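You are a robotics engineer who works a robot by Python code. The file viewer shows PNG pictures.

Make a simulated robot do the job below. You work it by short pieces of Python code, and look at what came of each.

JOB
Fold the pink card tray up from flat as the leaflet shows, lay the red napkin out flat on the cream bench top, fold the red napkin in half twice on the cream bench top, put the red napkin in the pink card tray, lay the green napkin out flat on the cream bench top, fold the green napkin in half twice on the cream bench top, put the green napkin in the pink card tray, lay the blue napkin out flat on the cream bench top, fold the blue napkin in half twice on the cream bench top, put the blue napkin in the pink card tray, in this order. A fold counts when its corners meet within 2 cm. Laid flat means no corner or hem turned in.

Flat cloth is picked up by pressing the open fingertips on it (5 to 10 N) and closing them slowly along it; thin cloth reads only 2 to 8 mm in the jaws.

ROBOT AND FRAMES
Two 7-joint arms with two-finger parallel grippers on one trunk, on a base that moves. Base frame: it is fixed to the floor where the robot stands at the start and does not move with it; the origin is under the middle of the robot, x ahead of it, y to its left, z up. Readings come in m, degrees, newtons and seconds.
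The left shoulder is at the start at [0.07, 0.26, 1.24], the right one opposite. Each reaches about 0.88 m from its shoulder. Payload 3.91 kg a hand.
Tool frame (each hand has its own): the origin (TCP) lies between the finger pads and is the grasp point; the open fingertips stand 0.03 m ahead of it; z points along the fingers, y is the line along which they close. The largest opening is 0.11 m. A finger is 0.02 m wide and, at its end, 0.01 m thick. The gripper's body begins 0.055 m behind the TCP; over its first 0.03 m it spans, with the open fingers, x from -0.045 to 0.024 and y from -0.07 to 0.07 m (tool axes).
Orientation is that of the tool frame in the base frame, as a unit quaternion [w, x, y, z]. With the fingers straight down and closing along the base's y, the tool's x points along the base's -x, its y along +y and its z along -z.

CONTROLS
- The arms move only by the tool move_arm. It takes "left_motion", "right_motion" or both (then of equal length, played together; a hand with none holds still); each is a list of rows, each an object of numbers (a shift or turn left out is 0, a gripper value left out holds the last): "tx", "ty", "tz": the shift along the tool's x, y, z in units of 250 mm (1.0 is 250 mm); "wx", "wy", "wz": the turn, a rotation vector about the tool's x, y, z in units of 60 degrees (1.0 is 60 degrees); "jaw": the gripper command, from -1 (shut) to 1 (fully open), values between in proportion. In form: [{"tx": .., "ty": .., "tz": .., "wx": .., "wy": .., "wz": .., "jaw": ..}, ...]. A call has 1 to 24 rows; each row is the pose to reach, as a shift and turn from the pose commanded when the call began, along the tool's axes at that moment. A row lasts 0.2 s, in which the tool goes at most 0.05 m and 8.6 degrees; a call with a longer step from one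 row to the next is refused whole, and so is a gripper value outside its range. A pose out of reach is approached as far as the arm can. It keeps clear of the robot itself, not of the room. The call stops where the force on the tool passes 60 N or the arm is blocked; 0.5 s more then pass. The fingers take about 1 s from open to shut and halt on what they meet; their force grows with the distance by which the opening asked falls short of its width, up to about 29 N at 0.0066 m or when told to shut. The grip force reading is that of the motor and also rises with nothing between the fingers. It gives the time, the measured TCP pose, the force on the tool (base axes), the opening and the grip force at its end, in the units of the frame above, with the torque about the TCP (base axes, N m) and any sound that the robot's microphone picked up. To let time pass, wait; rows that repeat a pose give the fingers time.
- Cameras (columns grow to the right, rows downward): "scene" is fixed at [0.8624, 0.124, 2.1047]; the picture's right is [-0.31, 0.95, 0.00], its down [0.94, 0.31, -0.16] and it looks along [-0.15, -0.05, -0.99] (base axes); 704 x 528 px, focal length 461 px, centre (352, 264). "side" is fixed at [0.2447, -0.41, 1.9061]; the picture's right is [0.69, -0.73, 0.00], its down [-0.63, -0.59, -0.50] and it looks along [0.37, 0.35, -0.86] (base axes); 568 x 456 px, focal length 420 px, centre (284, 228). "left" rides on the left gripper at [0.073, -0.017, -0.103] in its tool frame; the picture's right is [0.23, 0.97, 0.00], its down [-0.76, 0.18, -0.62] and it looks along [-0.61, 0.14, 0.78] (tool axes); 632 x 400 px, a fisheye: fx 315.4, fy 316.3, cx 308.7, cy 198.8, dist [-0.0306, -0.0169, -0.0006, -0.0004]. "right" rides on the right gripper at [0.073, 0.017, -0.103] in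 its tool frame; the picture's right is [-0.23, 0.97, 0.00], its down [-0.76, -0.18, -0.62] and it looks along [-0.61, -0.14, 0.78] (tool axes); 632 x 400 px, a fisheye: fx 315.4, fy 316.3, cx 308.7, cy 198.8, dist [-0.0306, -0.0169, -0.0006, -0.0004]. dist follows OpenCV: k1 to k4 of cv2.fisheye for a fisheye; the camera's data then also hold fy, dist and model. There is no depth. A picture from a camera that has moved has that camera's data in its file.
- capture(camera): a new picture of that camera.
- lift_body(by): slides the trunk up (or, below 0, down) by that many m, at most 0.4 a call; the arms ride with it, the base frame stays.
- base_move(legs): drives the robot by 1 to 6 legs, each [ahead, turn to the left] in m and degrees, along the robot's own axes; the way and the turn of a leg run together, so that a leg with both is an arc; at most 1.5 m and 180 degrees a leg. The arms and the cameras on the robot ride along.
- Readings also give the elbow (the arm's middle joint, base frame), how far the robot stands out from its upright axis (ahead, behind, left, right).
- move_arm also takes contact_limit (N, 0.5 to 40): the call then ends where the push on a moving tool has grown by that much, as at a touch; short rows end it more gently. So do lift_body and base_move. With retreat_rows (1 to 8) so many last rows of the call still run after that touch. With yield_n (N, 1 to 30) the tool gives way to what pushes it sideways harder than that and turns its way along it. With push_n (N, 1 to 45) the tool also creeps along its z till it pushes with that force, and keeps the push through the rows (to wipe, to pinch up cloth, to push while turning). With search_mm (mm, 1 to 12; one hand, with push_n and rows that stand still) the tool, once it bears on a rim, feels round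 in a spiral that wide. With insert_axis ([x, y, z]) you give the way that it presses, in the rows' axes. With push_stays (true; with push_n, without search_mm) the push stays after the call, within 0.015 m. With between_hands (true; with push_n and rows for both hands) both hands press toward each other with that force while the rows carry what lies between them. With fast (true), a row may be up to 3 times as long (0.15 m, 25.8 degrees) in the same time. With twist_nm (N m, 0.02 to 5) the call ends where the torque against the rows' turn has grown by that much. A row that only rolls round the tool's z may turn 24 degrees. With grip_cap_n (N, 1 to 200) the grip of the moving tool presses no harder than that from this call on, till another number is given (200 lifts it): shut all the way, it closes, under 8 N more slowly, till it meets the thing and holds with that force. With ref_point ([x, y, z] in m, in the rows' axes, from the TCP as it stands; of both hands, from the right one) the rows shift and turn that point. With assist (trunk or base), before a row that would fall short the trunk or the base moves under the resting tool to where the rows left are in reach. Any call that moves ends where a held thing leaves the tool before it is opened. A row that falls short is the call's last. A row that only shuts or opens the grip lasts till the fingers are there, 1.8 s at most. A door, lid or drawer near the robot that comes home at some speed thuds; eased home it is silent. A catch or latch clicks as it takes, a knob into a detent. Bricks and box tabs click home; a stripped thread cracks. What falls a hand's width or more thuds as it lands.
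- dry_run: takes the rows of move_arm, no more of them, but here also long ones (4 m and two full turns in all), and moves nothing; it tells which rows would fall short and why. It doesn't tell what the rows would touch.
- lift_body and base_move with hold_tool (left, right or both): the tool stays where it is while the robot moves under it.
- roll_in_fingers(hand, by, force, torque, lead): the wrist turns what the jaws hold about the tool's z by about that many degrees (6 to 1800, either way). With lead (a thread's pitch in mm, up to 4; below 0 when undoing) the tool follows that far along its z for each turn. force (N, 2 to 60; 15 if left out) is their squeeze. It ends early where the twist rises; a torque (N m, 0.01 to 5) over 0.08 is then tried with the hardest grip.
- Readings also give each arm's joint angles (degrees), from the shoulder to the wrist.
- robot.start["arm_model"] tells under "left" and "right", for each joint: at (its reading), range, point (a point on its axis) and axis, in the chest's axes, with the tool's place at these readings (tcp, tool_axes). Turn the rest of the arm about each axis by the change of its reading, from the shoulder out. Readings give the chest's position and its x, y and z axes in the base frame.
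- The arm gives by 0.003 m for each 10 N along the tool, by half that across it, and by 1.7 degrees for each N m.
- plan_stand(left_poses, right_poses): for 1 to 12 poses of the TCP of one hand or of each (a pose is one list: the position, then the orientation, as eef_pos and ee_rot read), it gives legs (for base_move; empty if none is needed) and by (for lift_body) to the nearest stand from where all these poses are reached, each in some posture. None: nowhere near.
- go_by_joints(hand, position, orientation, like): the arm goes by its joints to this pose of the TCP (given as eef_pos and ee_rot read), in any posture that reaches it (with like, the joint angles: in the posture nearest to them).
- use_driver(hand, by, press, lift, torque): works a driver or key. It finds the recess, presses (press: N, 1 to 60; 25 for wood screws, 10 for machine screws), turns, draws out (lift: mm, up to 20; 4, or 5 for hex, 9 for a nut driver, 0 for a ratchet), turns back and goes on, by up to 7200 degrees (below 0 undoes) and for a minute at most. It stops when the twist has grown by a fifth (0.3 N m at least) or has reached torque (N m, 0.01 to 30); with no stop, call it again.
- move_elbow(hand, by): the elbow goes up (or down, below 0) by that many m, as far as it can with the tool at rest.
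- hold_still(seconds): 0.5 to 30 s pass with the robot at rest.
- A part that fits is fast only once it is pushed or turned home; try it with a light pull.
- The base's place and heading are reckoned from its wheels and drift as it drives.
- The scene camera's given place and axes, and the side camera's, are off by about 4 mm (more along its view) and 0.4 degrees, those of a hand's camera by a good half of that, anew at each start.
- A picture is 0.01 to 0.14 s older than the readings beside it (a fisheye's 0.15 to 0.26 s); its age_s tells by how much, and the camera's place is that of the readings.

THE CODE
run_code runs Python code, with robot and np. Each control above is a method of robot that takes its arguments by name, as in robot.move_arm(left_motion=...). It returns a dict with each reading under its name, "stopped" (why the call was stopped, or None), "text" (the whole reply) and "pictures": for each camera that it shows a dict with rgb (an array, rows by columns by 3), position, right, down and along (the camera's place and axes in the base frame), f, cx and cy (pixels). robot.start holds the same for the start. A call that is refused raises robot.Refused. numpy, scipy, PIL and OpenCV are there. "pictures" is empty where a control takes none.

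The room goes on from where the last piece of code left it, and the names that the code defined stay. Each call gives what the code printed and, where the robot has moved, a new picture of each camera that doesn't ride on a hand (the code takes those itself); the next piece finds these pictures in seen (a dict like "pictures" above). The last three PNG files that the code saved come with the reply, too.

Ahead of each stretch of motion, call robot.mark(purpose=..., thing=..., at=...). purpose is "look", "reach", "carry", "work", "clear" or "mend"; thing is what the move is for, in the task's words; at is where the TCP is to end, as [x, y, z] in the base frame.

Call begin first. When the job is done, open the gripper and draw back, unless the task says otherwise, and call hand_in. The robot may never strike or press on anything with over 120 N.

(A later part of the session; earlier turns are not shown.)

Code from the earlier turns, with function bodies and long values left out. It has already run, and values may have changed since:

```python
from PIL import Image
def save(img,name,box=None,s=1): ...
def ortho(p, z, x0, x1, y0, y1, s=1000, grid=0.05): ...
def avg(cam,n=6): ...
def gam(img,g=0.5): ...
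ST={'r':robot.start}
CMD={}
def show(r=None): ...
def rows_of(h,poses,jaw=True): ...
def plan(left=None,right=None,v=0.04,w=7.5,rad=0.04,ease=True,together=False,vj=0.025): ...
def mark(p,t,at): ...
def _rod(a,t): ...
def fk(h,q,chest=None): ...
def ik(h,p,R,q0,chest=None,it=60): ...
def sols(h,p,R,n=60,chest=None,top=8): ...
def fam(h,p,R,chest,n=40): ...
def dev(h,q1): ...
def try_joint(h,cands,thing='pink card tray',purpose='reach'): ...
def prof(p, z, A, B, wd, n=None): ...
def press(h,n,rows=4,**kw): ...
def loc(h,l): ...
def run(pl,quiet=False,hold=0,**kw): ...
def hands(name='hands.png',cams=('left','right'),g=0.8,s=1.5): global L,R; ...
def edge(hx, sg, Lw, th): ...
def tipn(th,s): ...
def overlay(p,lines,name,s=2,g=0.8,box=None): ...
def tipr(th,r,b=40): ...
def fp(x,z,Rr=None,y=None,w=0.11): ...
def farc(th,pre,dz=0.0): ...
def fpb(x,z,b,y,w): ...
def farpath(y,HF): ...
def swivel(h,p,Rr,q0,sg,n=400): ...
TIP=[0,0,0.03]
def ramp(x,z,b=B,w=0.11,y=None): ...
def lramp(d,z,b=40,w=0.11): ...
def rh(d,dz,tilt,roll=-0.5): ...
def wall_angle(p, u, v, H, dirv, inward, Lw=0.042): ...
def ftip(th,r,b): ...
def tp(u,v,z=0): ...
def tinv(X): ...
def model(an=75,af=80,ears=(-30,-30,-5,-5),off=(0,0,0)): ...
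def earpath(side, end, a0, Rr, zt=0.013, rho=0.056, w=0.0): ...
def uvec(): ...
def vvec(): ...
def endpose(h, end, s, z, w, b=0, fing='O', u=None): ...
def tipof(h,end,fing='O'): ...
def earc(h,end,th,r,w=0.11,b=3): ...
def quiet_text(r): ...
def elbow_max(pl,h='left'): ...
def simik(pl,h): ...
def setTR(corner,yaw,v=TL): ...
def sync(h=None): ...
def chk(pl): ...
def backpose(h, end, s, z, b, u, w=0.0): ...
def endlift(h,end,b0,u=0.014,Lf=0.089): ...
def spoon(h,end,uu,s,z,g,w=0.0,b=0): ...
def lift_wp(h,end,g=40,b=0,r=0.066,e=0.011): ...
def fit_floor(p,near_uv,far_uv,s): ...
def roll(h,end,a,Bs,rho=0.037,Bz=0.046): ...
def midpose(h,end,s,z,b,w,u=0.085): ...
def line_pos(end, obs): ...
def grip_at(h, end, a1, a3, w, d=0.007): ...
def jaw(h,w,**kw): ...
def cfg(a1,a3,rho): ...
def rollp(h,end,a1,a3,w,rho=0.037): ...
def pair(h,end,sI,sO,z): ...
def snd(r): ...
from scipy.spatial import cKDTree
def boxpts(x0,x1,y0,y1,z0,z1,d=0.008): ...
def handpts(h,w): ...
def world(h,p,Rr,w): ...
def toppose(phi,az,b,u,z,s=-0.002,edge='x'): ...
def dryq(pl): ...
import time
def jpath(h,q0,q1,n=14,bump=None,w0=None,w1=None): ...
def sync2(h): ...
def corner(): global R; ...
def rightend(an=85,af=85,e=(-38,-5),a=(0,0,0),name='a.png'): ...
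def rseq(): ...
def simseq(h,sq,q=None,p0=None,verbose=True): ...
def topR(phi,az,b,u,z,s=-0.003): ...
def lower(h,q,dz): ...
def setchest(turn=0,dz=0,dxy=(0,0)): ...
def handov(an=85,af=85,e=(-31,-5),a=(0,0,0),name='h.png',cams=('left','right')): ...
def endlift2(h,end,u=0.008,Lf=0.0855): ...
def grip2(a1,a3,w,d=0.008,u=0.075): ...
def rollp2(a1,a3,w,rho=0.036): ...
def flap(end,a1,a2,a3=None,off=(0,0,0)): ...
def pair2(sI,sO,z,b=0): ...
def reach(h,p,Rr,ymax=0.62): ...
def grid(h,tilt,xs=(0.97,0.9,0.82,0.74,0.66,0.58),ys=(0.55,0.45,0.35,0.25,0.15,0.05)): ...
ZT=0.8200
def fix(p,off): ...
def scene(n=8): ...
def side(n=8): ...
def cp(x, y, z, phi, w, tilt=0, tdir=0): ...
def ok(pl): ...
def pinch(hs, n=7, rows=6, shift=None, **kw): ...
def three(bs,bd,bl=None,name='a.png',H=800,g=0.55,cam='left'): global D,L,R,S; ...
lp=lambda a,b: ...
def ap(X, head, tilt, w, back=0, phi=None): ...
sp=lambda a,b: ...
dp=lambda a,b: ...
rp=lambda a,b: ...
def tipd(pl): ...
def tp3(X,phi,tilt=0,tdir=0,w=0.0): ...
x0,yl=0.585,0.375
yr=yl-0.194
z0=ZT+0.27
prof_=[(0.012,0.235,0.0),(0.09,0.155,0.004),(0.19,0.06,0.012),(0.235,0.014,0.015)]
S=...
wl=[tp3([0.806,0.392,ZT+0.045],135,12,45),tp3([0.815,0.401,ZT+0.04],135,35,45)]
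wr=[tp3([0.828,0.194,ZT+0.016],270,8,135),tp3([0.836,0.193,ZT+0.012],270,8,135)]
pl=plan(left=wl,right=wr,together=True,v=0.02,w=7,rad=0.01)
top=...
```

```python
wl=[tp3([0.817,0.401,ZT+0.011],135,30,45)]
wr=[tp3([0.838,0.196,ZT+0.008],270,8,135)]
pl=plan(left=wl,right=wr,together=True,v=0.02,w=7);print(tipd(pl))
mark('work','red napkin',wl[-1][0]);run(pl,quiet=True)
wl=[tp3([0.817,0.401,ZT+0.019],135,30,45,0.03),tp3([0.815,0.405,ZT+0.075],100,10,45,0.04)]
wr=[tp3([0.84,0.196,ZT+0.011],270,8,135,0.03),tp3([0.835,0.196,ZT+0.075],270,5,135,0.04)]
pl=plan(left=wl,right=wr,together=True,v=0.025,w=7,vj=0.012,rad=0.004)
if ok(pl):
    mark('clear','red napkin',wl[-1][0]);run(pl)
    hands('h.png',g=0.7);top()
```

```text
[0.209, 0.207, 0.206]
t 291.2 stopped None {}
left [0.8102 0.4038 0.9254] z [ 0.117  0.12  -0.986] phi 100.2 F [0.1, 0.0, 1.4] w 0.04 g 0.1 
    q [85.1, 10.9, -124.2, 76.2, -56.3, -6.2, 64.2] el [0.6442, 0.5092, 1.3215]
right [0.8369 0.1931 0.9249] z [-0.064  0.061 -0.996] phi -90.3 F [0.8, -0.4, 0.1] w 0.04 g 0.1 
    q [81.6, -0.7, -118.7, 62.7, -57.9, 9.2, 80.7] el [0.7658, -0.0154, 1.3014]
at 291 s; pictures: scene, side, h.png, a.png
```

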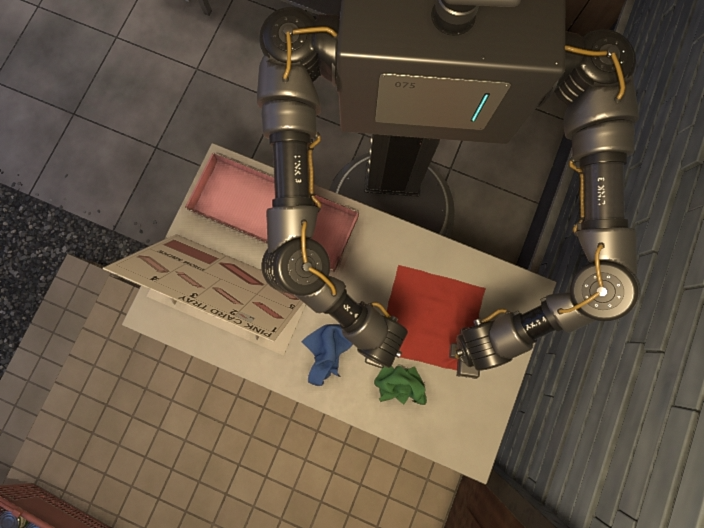

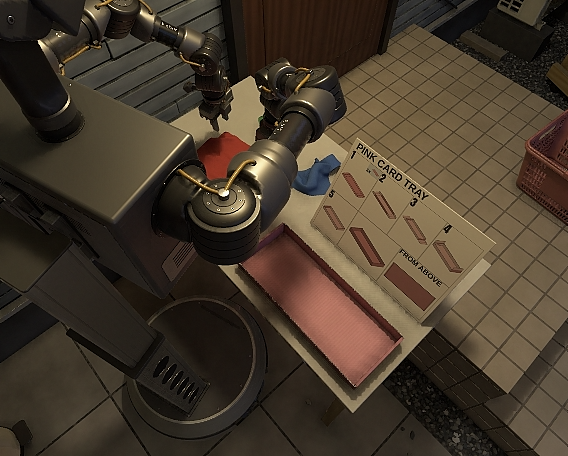

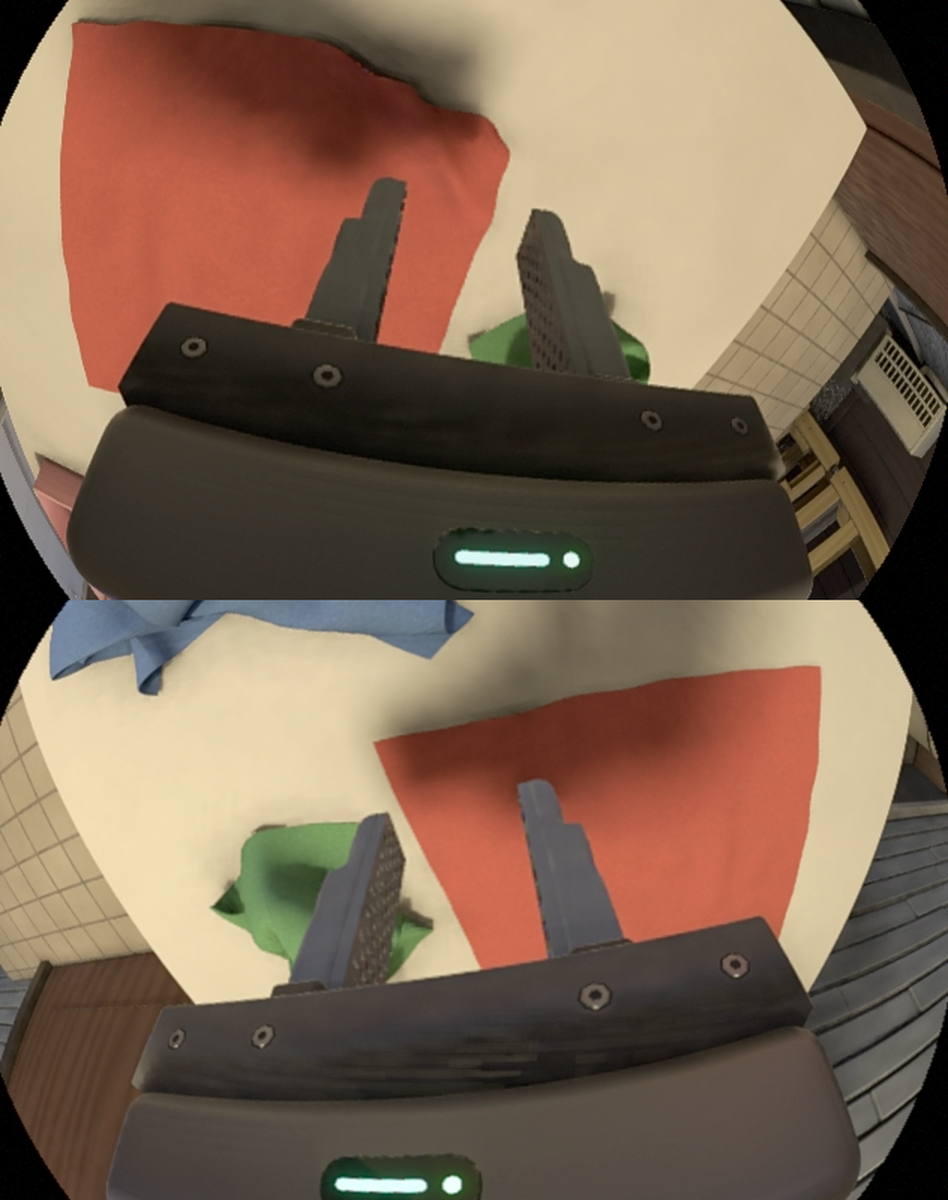

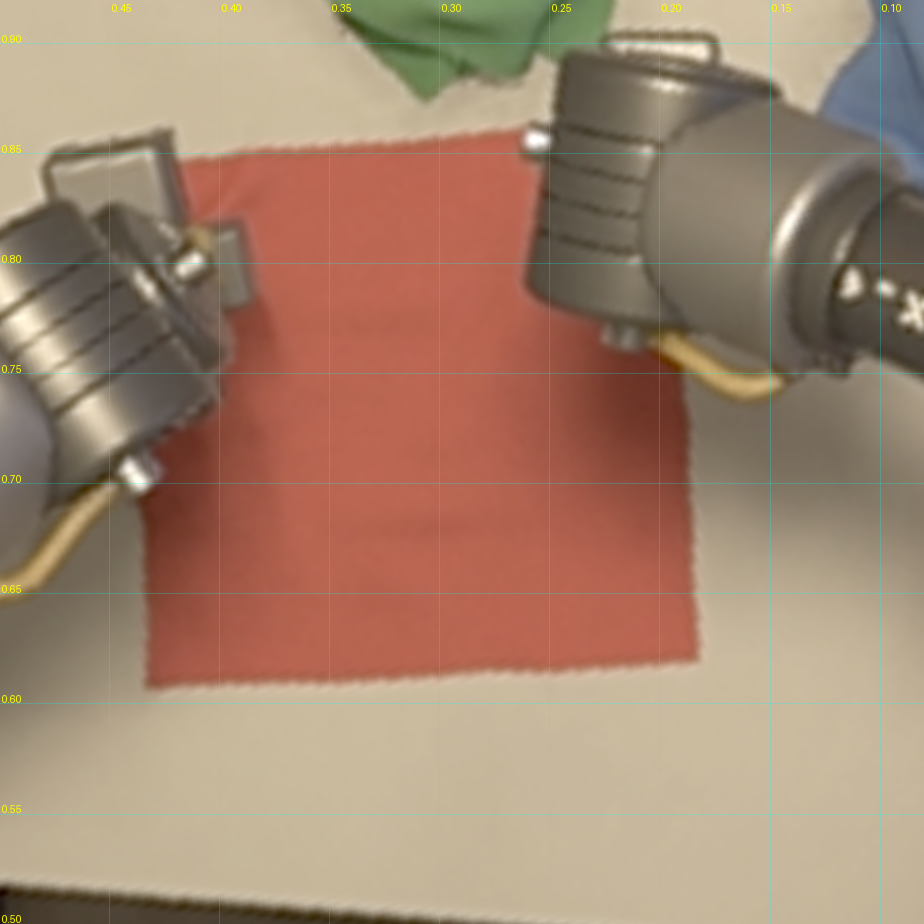

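```python
L=avg('left',8);Lg=dict(L);Lg['rgb']=gam(L['rgb'],0.55)
a=ortho(Lg,ZT+0.002,0.58,0.90,0.30,0.50,3000,0.02)
b=Image.fromarray(gam(L['rgb'],0.5)).crop((190,10,370,190)).resize((960,960),Image.BICUBIC)
im=Image.new('RGB',(a.width+960,960));im.paste(a,(0,0));im.paste(b,(a.width,0));im.save('a.png')
```

```text
at 291 s; pictures: a.png
```

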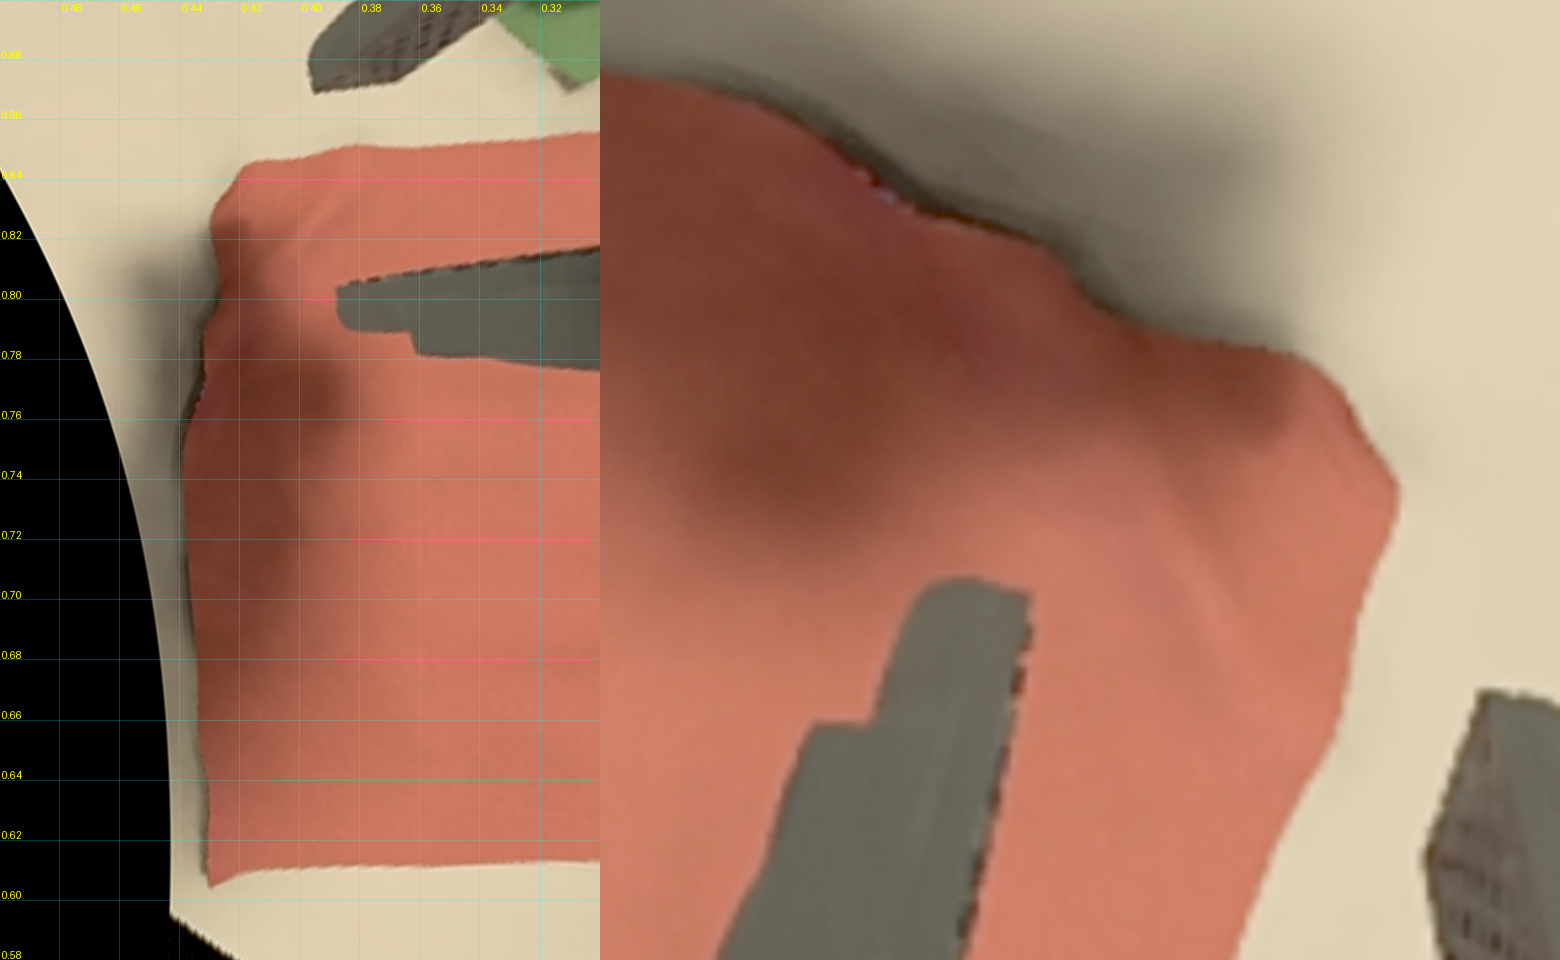

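```python
g=cp(0.665,0.22,0.003,270,0.05)
pl=plan(right=[(g[0]+[0.02,0,0.04],g[1],0.05),g],v=0.035)
def slide(h,d,n=4,v=0.015,**kw):
    p,Rr,w=CMD[h];k=int(np.ceil(np.linalg.norm(d)/v))
    seq=[(p,Rr,w)]*2+[(p+np.array(d)*(i+1)/k,Rr,w) for i in range(k)]
    r=robot.move_arm(**{h+'_motion':rows_of(h,seq,jaw=False)},push_n=n,**kw);ST['r']=r;sync2(h)
    if quiet_text(r): print(quiet_text(r))
if ok(pl):
    mark('mend','red napkin',g[0]+[-0.045,-0.03,0]);run(pl,quiet=True)
    slide('right',[-0.045,-0.03,0]);show()
    L=avg('left',4);Lg=dict(L);Lg['rgb']=gam(L['rgb'],0.55);ortho(Lg,ZT+0.002,0.54,0.90,0.25,0.50,2600,0.02).save('b.png');top()
```

```text
t 295.1 stopped None {}
left [0.8101 0.4037 0.9254] z [ 0.117  0.118 -0.986] phi 100.1 F [0.1, 0.0, -0.1] w 0.04 g 0.0 
    q [85.1, 10.9, -124.2, 76.1, -56.4, -6.2, 64.2] el [0.6442, 0.5092, 1.3215]
right [0.62   0.1913 0.8509] z [-0.003  0.    -1.   ] phi -90.2 F [1.7, 0.6, 5.7] w 0.0498 g 0.1 
    q [68.8, -5.5, -119.4, 91.7, -63.3, -22.0, 111.3] el [0.7342, 0.0105, 1.2241]
at 295 s; pictures: scene, side, b.png, a.png
```

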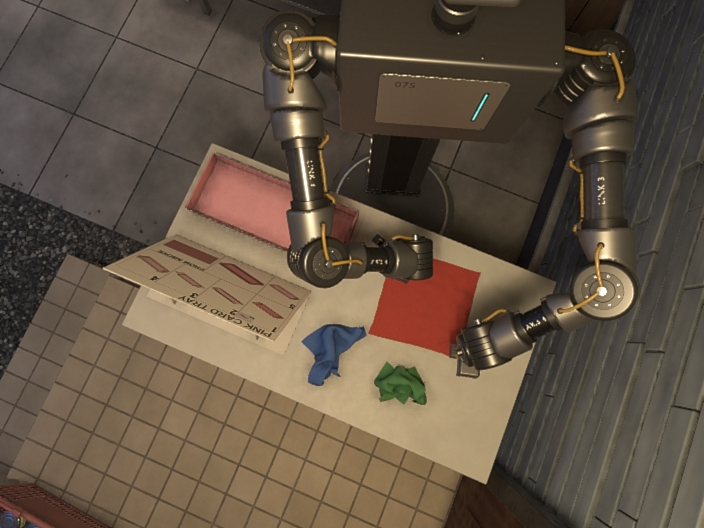

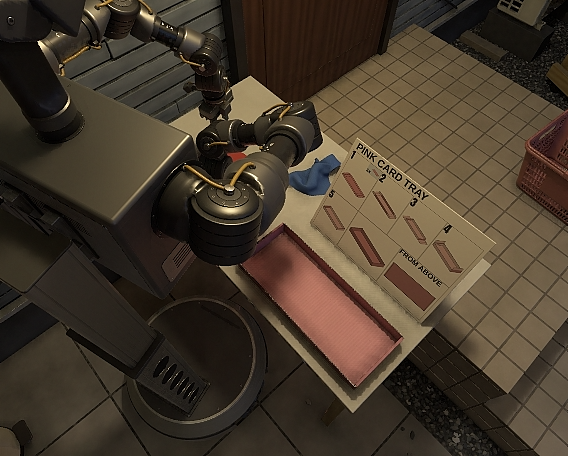

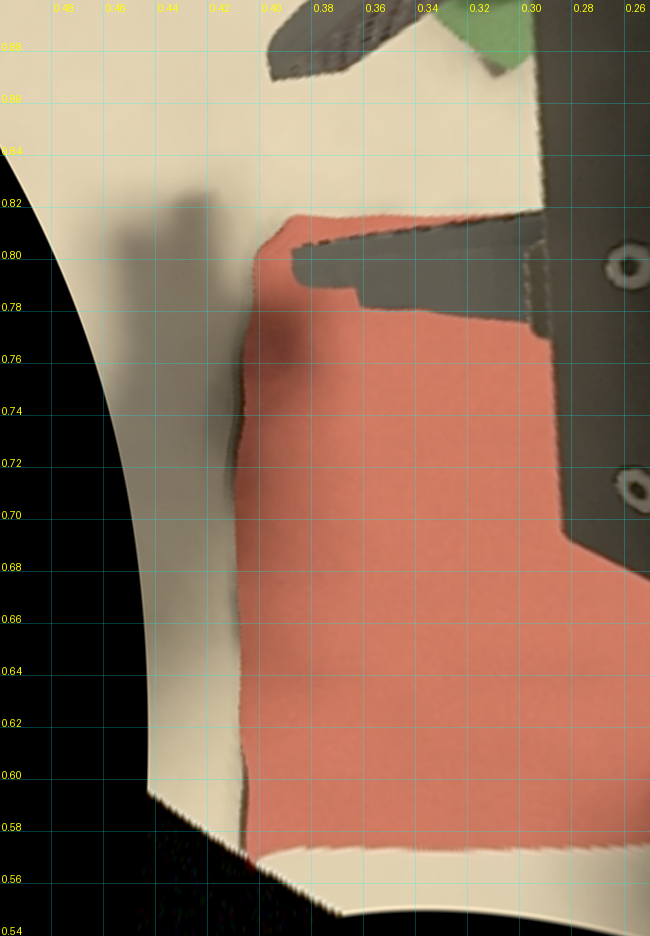

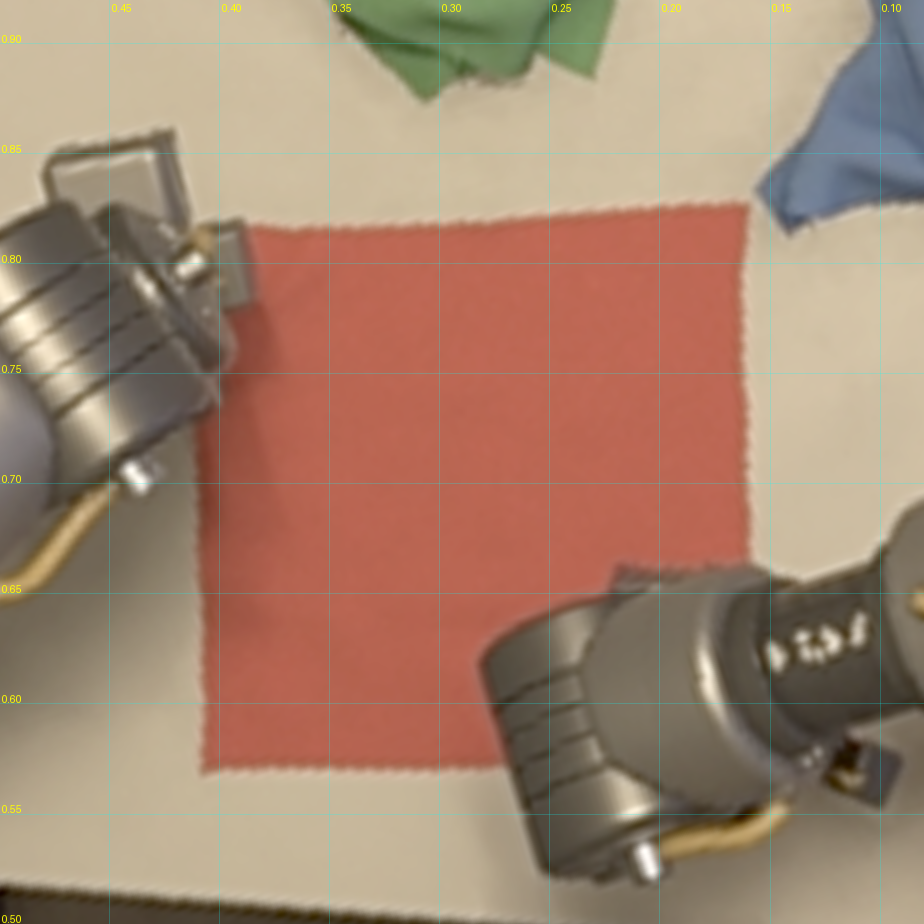

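```python
g=cp(0.781,0.370,0.004,47,0.035)
pl=plan(left=[(g[0]+[0,0,0.025],g[1],0.035),g],v=0.03)
if ok(pl):
    mark('mend','red napkin',g[0]);run(pl)
    L=avg('left',4);save(gam(L['rgb'],0.5),'a.png',(200,0,420,200),5)
```

```text
t 297.6 stopped None {}
left [0.7798 0.3703 0.8542] z [-0.007 -0.003 -1.   ] phi 46.9 F [-0.6, 0.2, -0.3] w 0.0346 g 0.1 
    q [77.8, 8.0, -126.2, 68.3, -50.7, 2.1, 8.2] el [0.6393, 0.4874, 1.2723]
right [0.6194 0.1898 0.8515] z [-0.003  0.    -1.   ] phi -90.3 F [0.9, 1.0, 5.9] w 0.0498 g 0.1 
    q [69.2, -5.4, -119.1, 92.6, -63.8, -21.9, 112.0] el [0.7314, 0.0099, 1.2188]
at 298 s; pictures: scene, side, a.png
```

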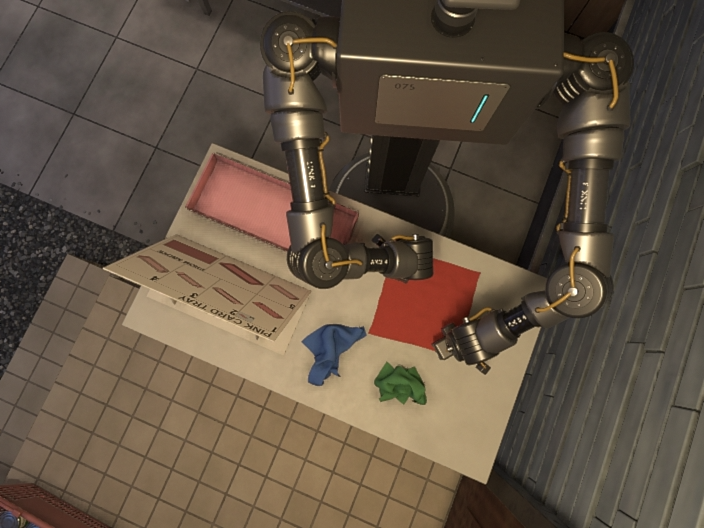

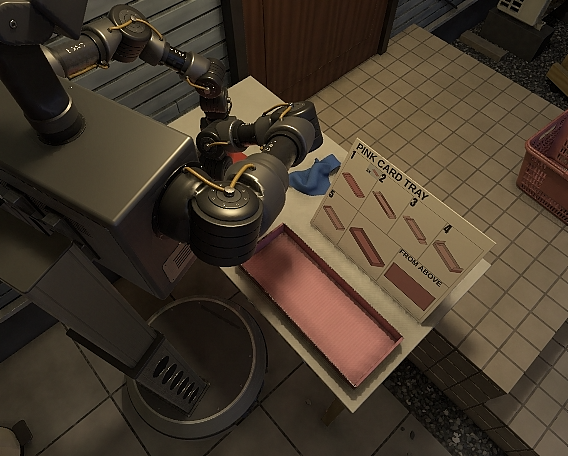

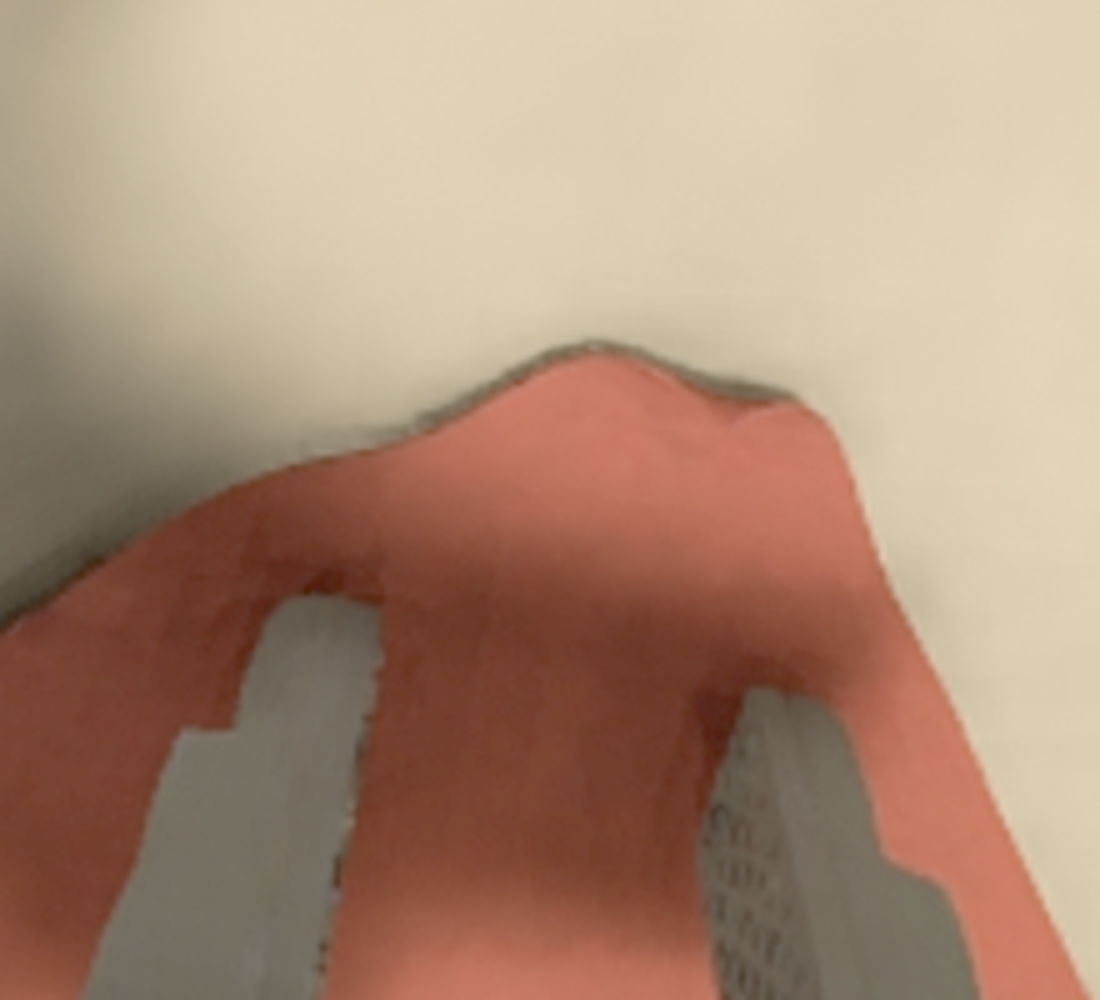

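```python
mark('mend','red napkin',g[0]+[0,0,0.04])
pinch('left',6,5);show()
p=np.array(ST['r']['left_eef_pos'])
run(plan(left=[(p+[-0.004,-0.004,0.04],None,0.0)],v=0.025),hold=1)
L=avg('left',3);save(gam(L['rgb'],0.5),'a.png',(200,0,420,200),5)
```

```text
t 305.8 stopped None {}
left [0.7805 0.3702 0.8517] z [-0.006 -0.007 -1.   ] phi 47.0 F [-0.7, 1.0, 7.5] w 0.0001 g 2.6 
    q [77.2, 8.1, -125.9, 67.7, -50.5, 1.9, 7.8] el [0.6407, 0.4882, 1.2679]
right [0.619  0.1896 0.8516] z [-0.003  0.    -1.   ] phi -90.3 F [0.9, 0.5, 4.1] w 0.0498 g 0.0 
    q [69.2, -5.4, -119.1, 92.6, -63.8, -21.9, 112.0] el [0.7314, 0.0099, 1.2188]
t 307.0 stopped None {}
left [0.7744 0.3666 0.8899] z [-0.007 -0.005 -1.   ] phi 47.0 F [0.2, 0.6, -0.2] w 0.0001 g 3.2 
    q [81.6, 10.4, -123.4, 75.9, -54.2, 0.4, 11.5] el [0.6407, 0.5038, 1.2952]
right [0.6191 0.1897 0.8515] z [-0.003  0.    -1.   ] phi -90.2 F [0.3, 1.0, 5.9] w 0.0498 g 0.0 
    q [69.2, -5.4, -119.1, 92.7, -63.9, -21.8, 112.0] el [0.7314, 0.0099, 1.2188]
at 307 s; pictures: scene, side, a.png
```

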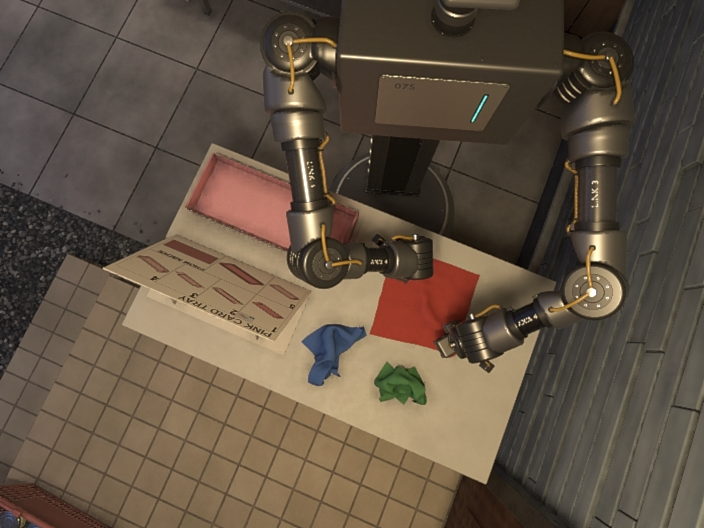

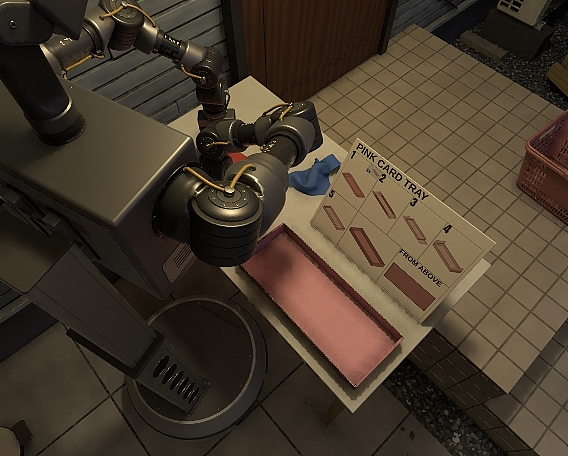

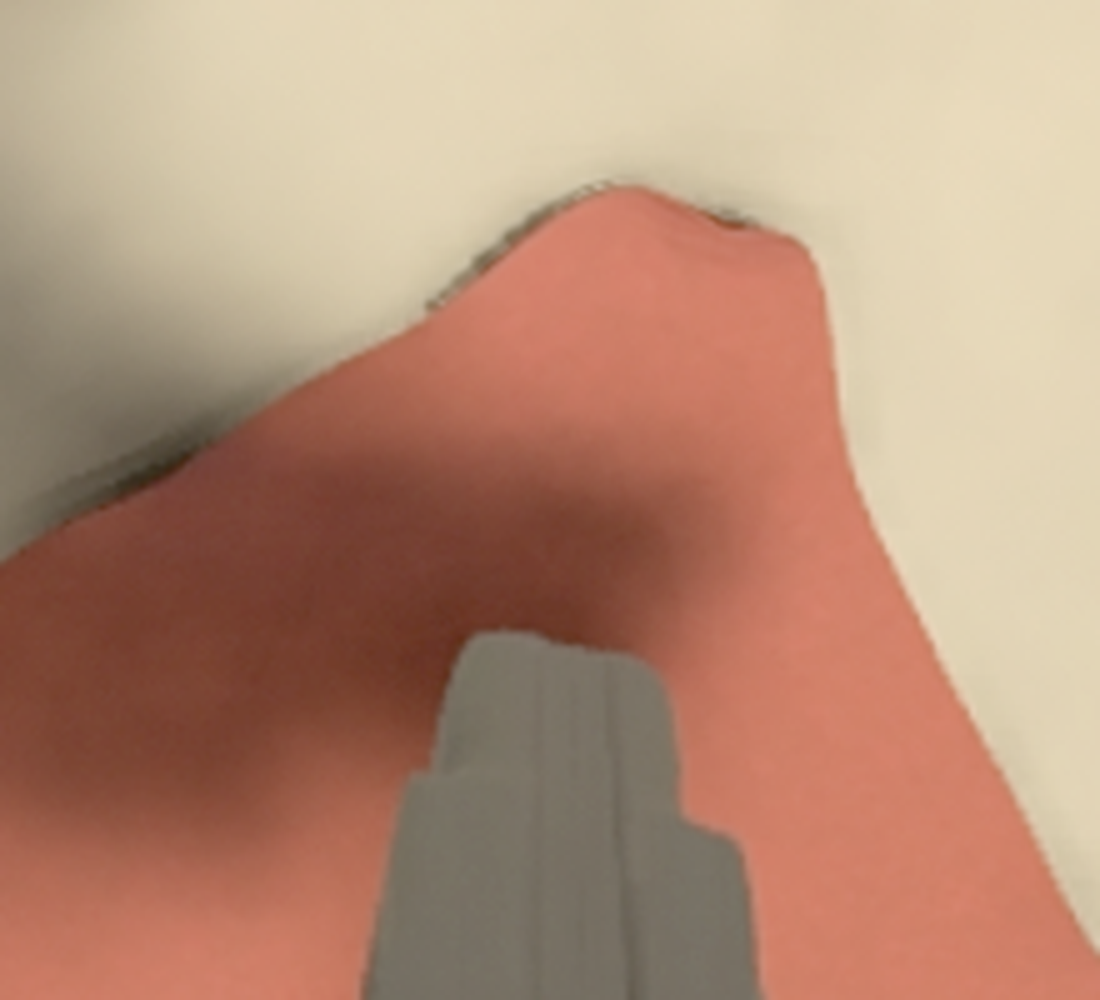

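```python
sync('left')
g=cp(0.782,0.377,0.003,91,0.05)
pl=plan(left=[(g[0]+[0,0,0.015],g[1],0.05),g],v=0.03,w=8)
def close_to(hs,w1,n=8,rows=5,pre=2,shift=None,**kw):
    hs=[hs] if isinstance(hs,str) else hs; a={}
    for h in hs:
        p,Rr,w=CMD[h];sh=np.zeros(3) if not shift else np.array(shift[h])
        a[h+'_motion']=rows_of(h,[(p,Rr,w)]*pre+[(p+sh*(i+1)/rows,Rr,w+(w1-w)*(i+1)/rows) for i in range(rows)])
    r=robot.move_arm(**a,push_n=n,**kw);ST['r']=r
    for h in hs: CMD[h][2]=w1;sync2(h)
    if quiet_text(r): print('  >>',quiet_text(r))
if ok(pl):
    mark('mend','red napkin',g[0]);run(pl,quiet=True)
    close_to('left',0.02,8,5);show()
    L=avg('left',2);save(gam(L['rgb'],0.5),'a.png',(200,0,420,220),4)
    close_to('left',0.0,8,4,0);show()
    L=avg('left',2);save(gam(L['rgb'],0.5),'b.png',(200,0,420,220),4)
```

```text
t 312.0 stopped None {}
left [0.7828 0.3771 0.8522] z [ 0.004  0.004 -1.   ] phi 90.7 F [0.3, -1.3, 9.1] w 0.0199 g 0.1 
    q [72.4, 10.2, -115.3, 63.8, -57.2, -4.0, 43.6] el [0.6287, 0.4971, 1.2424]
right [0.619  0.1895 0.8516] z [-0.003  0.    -1.   ] phi -90.2 F [0.9, 0.6, 4.3] w 0.0501 g 0.0 
    q [68.6, -5.4, -119.5, 91.7, -63.2, -22.0, 111.1] el [0.7285, 0.0088, 1.2249]
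t 313.6 stopped None {}
left [0.784  0.379  0.8511] z [ 0.001  0.001 -1.   ] phi 90.8 F [-1.3, 0.6, 9.1] w 0.013 g 11.1 
    q [72.4, 10.3, -115.2, 63.7, -57.3, -3.9, 43.6] el [0.629, 0.4951, 1.2458]
right [0.6189 0.1895 0.8516] z [-0.003  0.    -1.   ] phi -90.2 F [0.9, 1.1, 3.7] w 0.0501 g 0.0 
    q [68.7, -5.4, -119.5, 91.7, -63.2, -22.0, 111.1] el [0.7285, 0.0088, 1.2249]
at 314 s; pictures: scene, side, a.png, b.png
```

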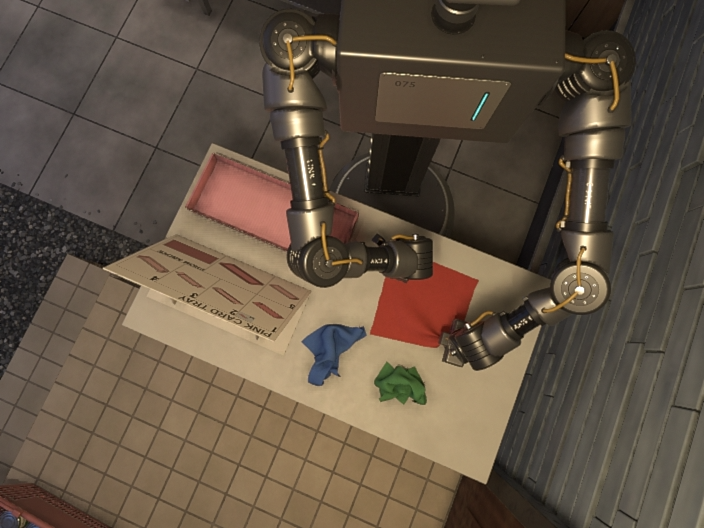

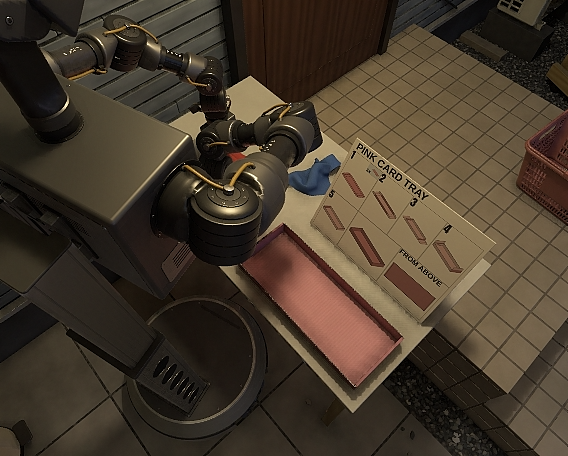

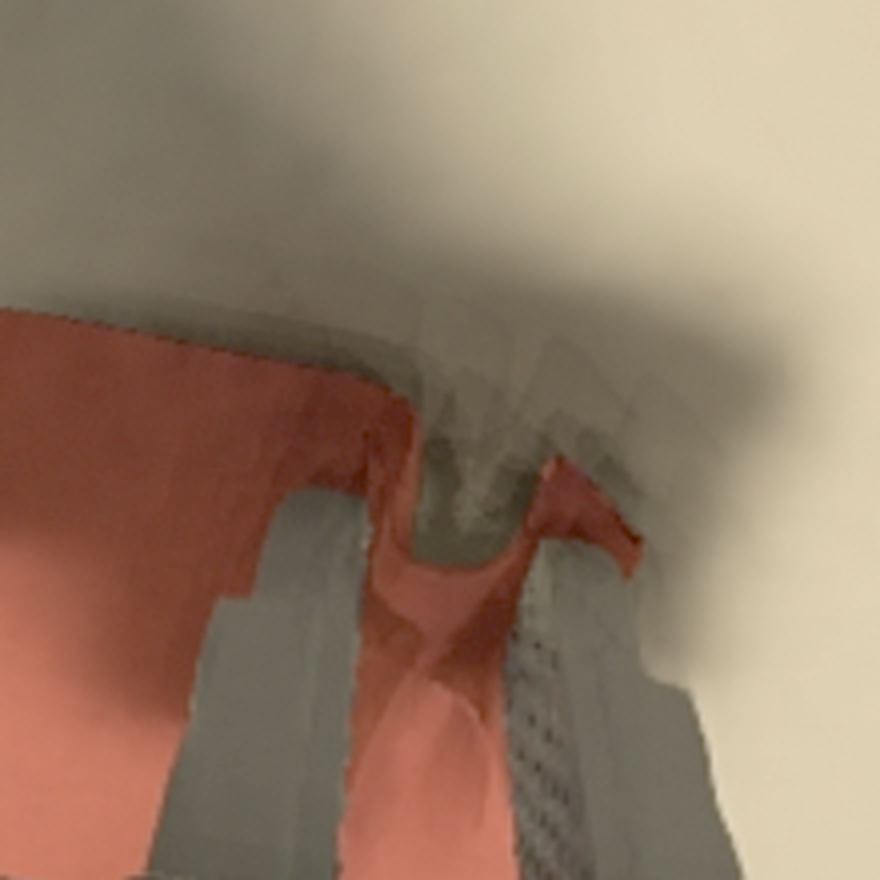

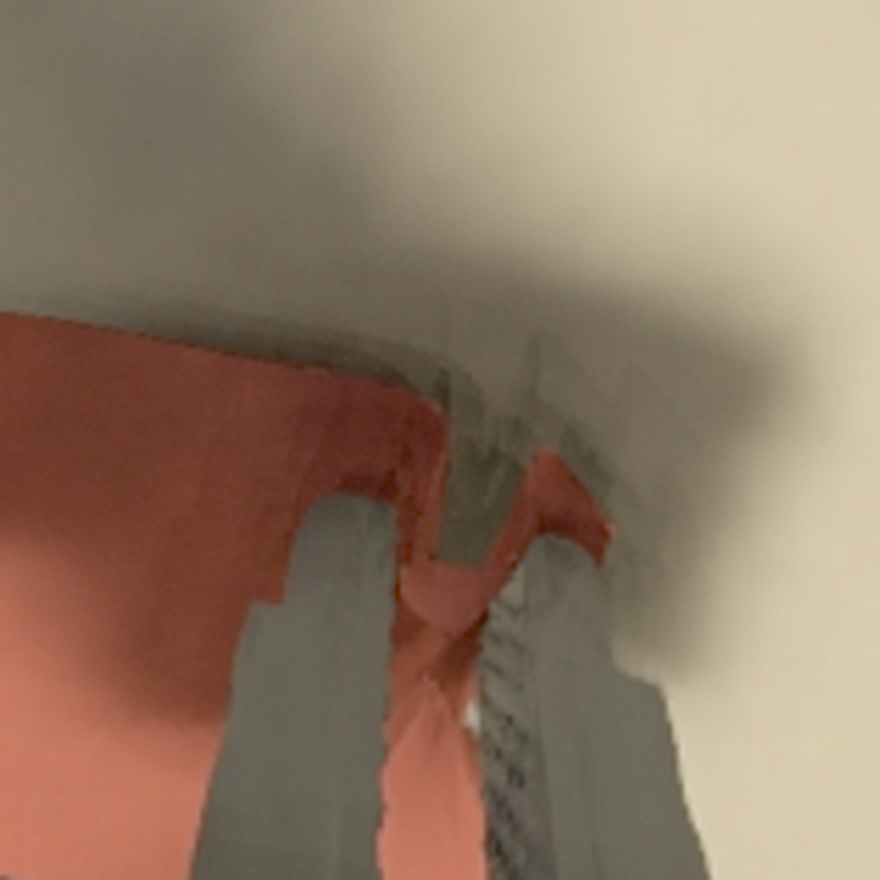

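```python
p=np.array(ST['r']['left_eef_pos'])
mark('mend','red napkin',p+[0,0,0.04])
run(plan(left=[(p+[-0.002,-0.002,0.04],None,0.0)],v=0.025),hold=1)
L=avg('left',3);save(gam(L['rgb'],0.5),'a.png',(200,0,420,220),4.5)
```

```text
t 315.0 stopped None {}
left [0.7808 0.3766 0.8905] z [ 0.001  0.001 -1.   ] phi 90.8 F [-0.8, -0.4, 0.0] w 0.0124 g 10.1 
    q [76.2, 12.9, -112.5, 71.7, -61.6, -5.2, 47.5] el [0.6281, 0.5143, 1.2706]
right [0.6191 0.1896 0.8515] z [-0.003  0.    -1.   ] phi -90.2 F [-0.4, -0.1, 6.0] w 0.0501 g 0.0 
    q [68.7, -5.5, -119.5, 91.7, -63.3, -22.0, 111.2] el [0.7285, 0.0088, 1.2249]
at 315 s; pictures: scene, side, a.png
```

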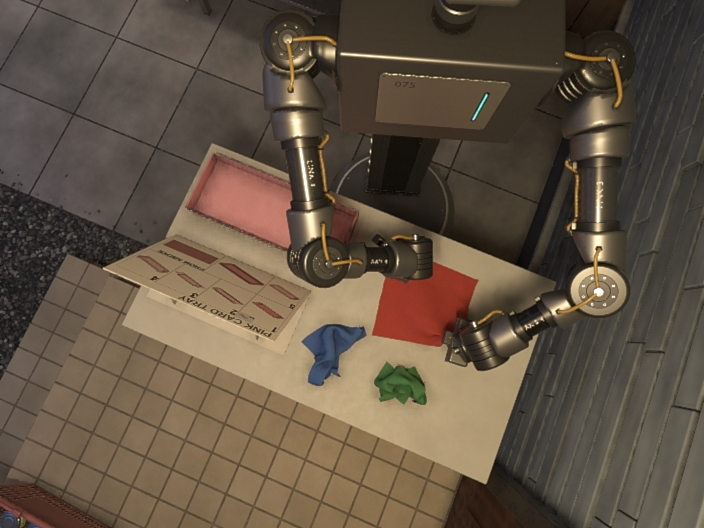

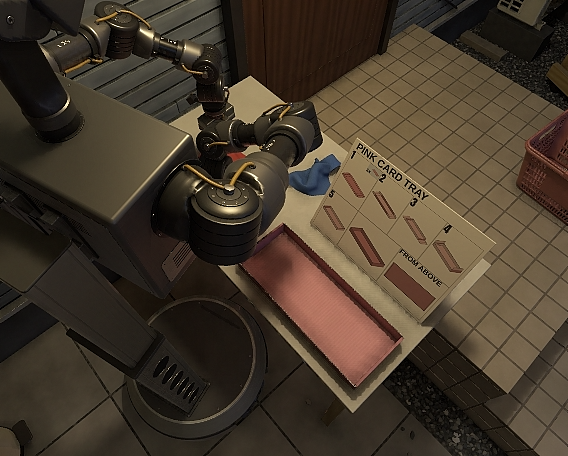

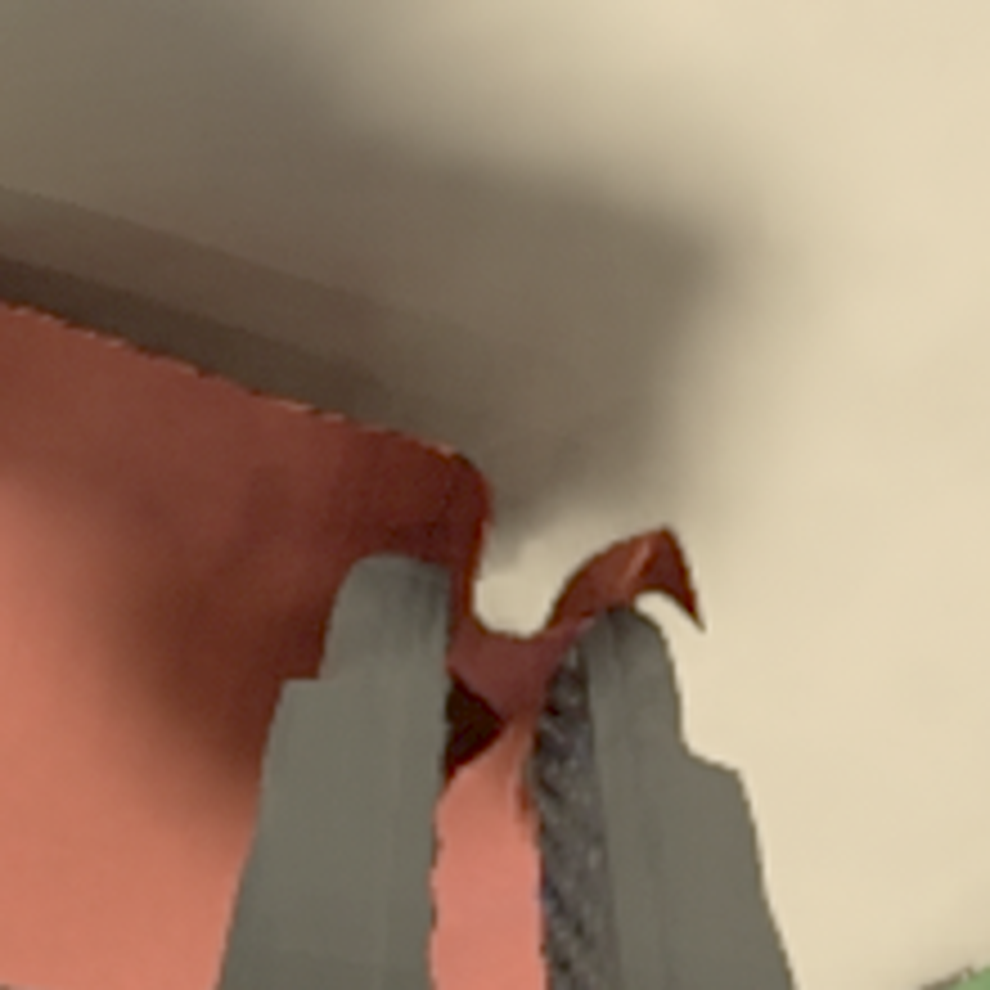

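```python
X=loc('left',TIP)
w=tp3(X+[0.002,0.002,0.002],91,40,40)
pl=plan(left=[w],v=0.02,w=7);print(simik(pl,'left'),cKDTree(world('right',*CMD['right'])).query(world('left',*w))[0].min())
if ok(pl):
    mark('mend','red napkin',w[0]);run(pl)
    L=avg('left',3);save(gam(L['rgb'],0.5),'a.png',(240,60,400,200),6)
    S=scene(6);save(gam(S['rgb'],0.55),'b.png',(425,315,485,375),14)
```

```text
(array([0.52, 0.51, 0.51, 0.5 , 0.49, 0.47, 0.46, 0.45]), array([  72.,    2., -123.,   85.,  -75.,  -52.,   82.])) 0.002161240512756769
t 317.7 stopped None {}
left [0.7657 0.3647 0.8864] z [ 0.493  0.409 -0.768] phi 97.9 F [-0.5, -0.4, 0.0] w 0.0023 g 10.2 
    q [63.7, 7.8, -106.1, 83.6, -82.7, -62.3, 73.1] el [0.6122, 0.4733, 1.1929]
right [0.6191 0.1897 0.8515] z [-0.003  0.    -1.   ] phi -90.2 F [0.9, -1.1, 6.2] w 0.0499 g 0.0 
    q [68.9, -5.4, -119.3, 92.2, -63.6, -21.9, 111.6] el [0.7335, 0.0122, 1.2214]
at 318 s; pictures: scene, side, a.png, b.png
```

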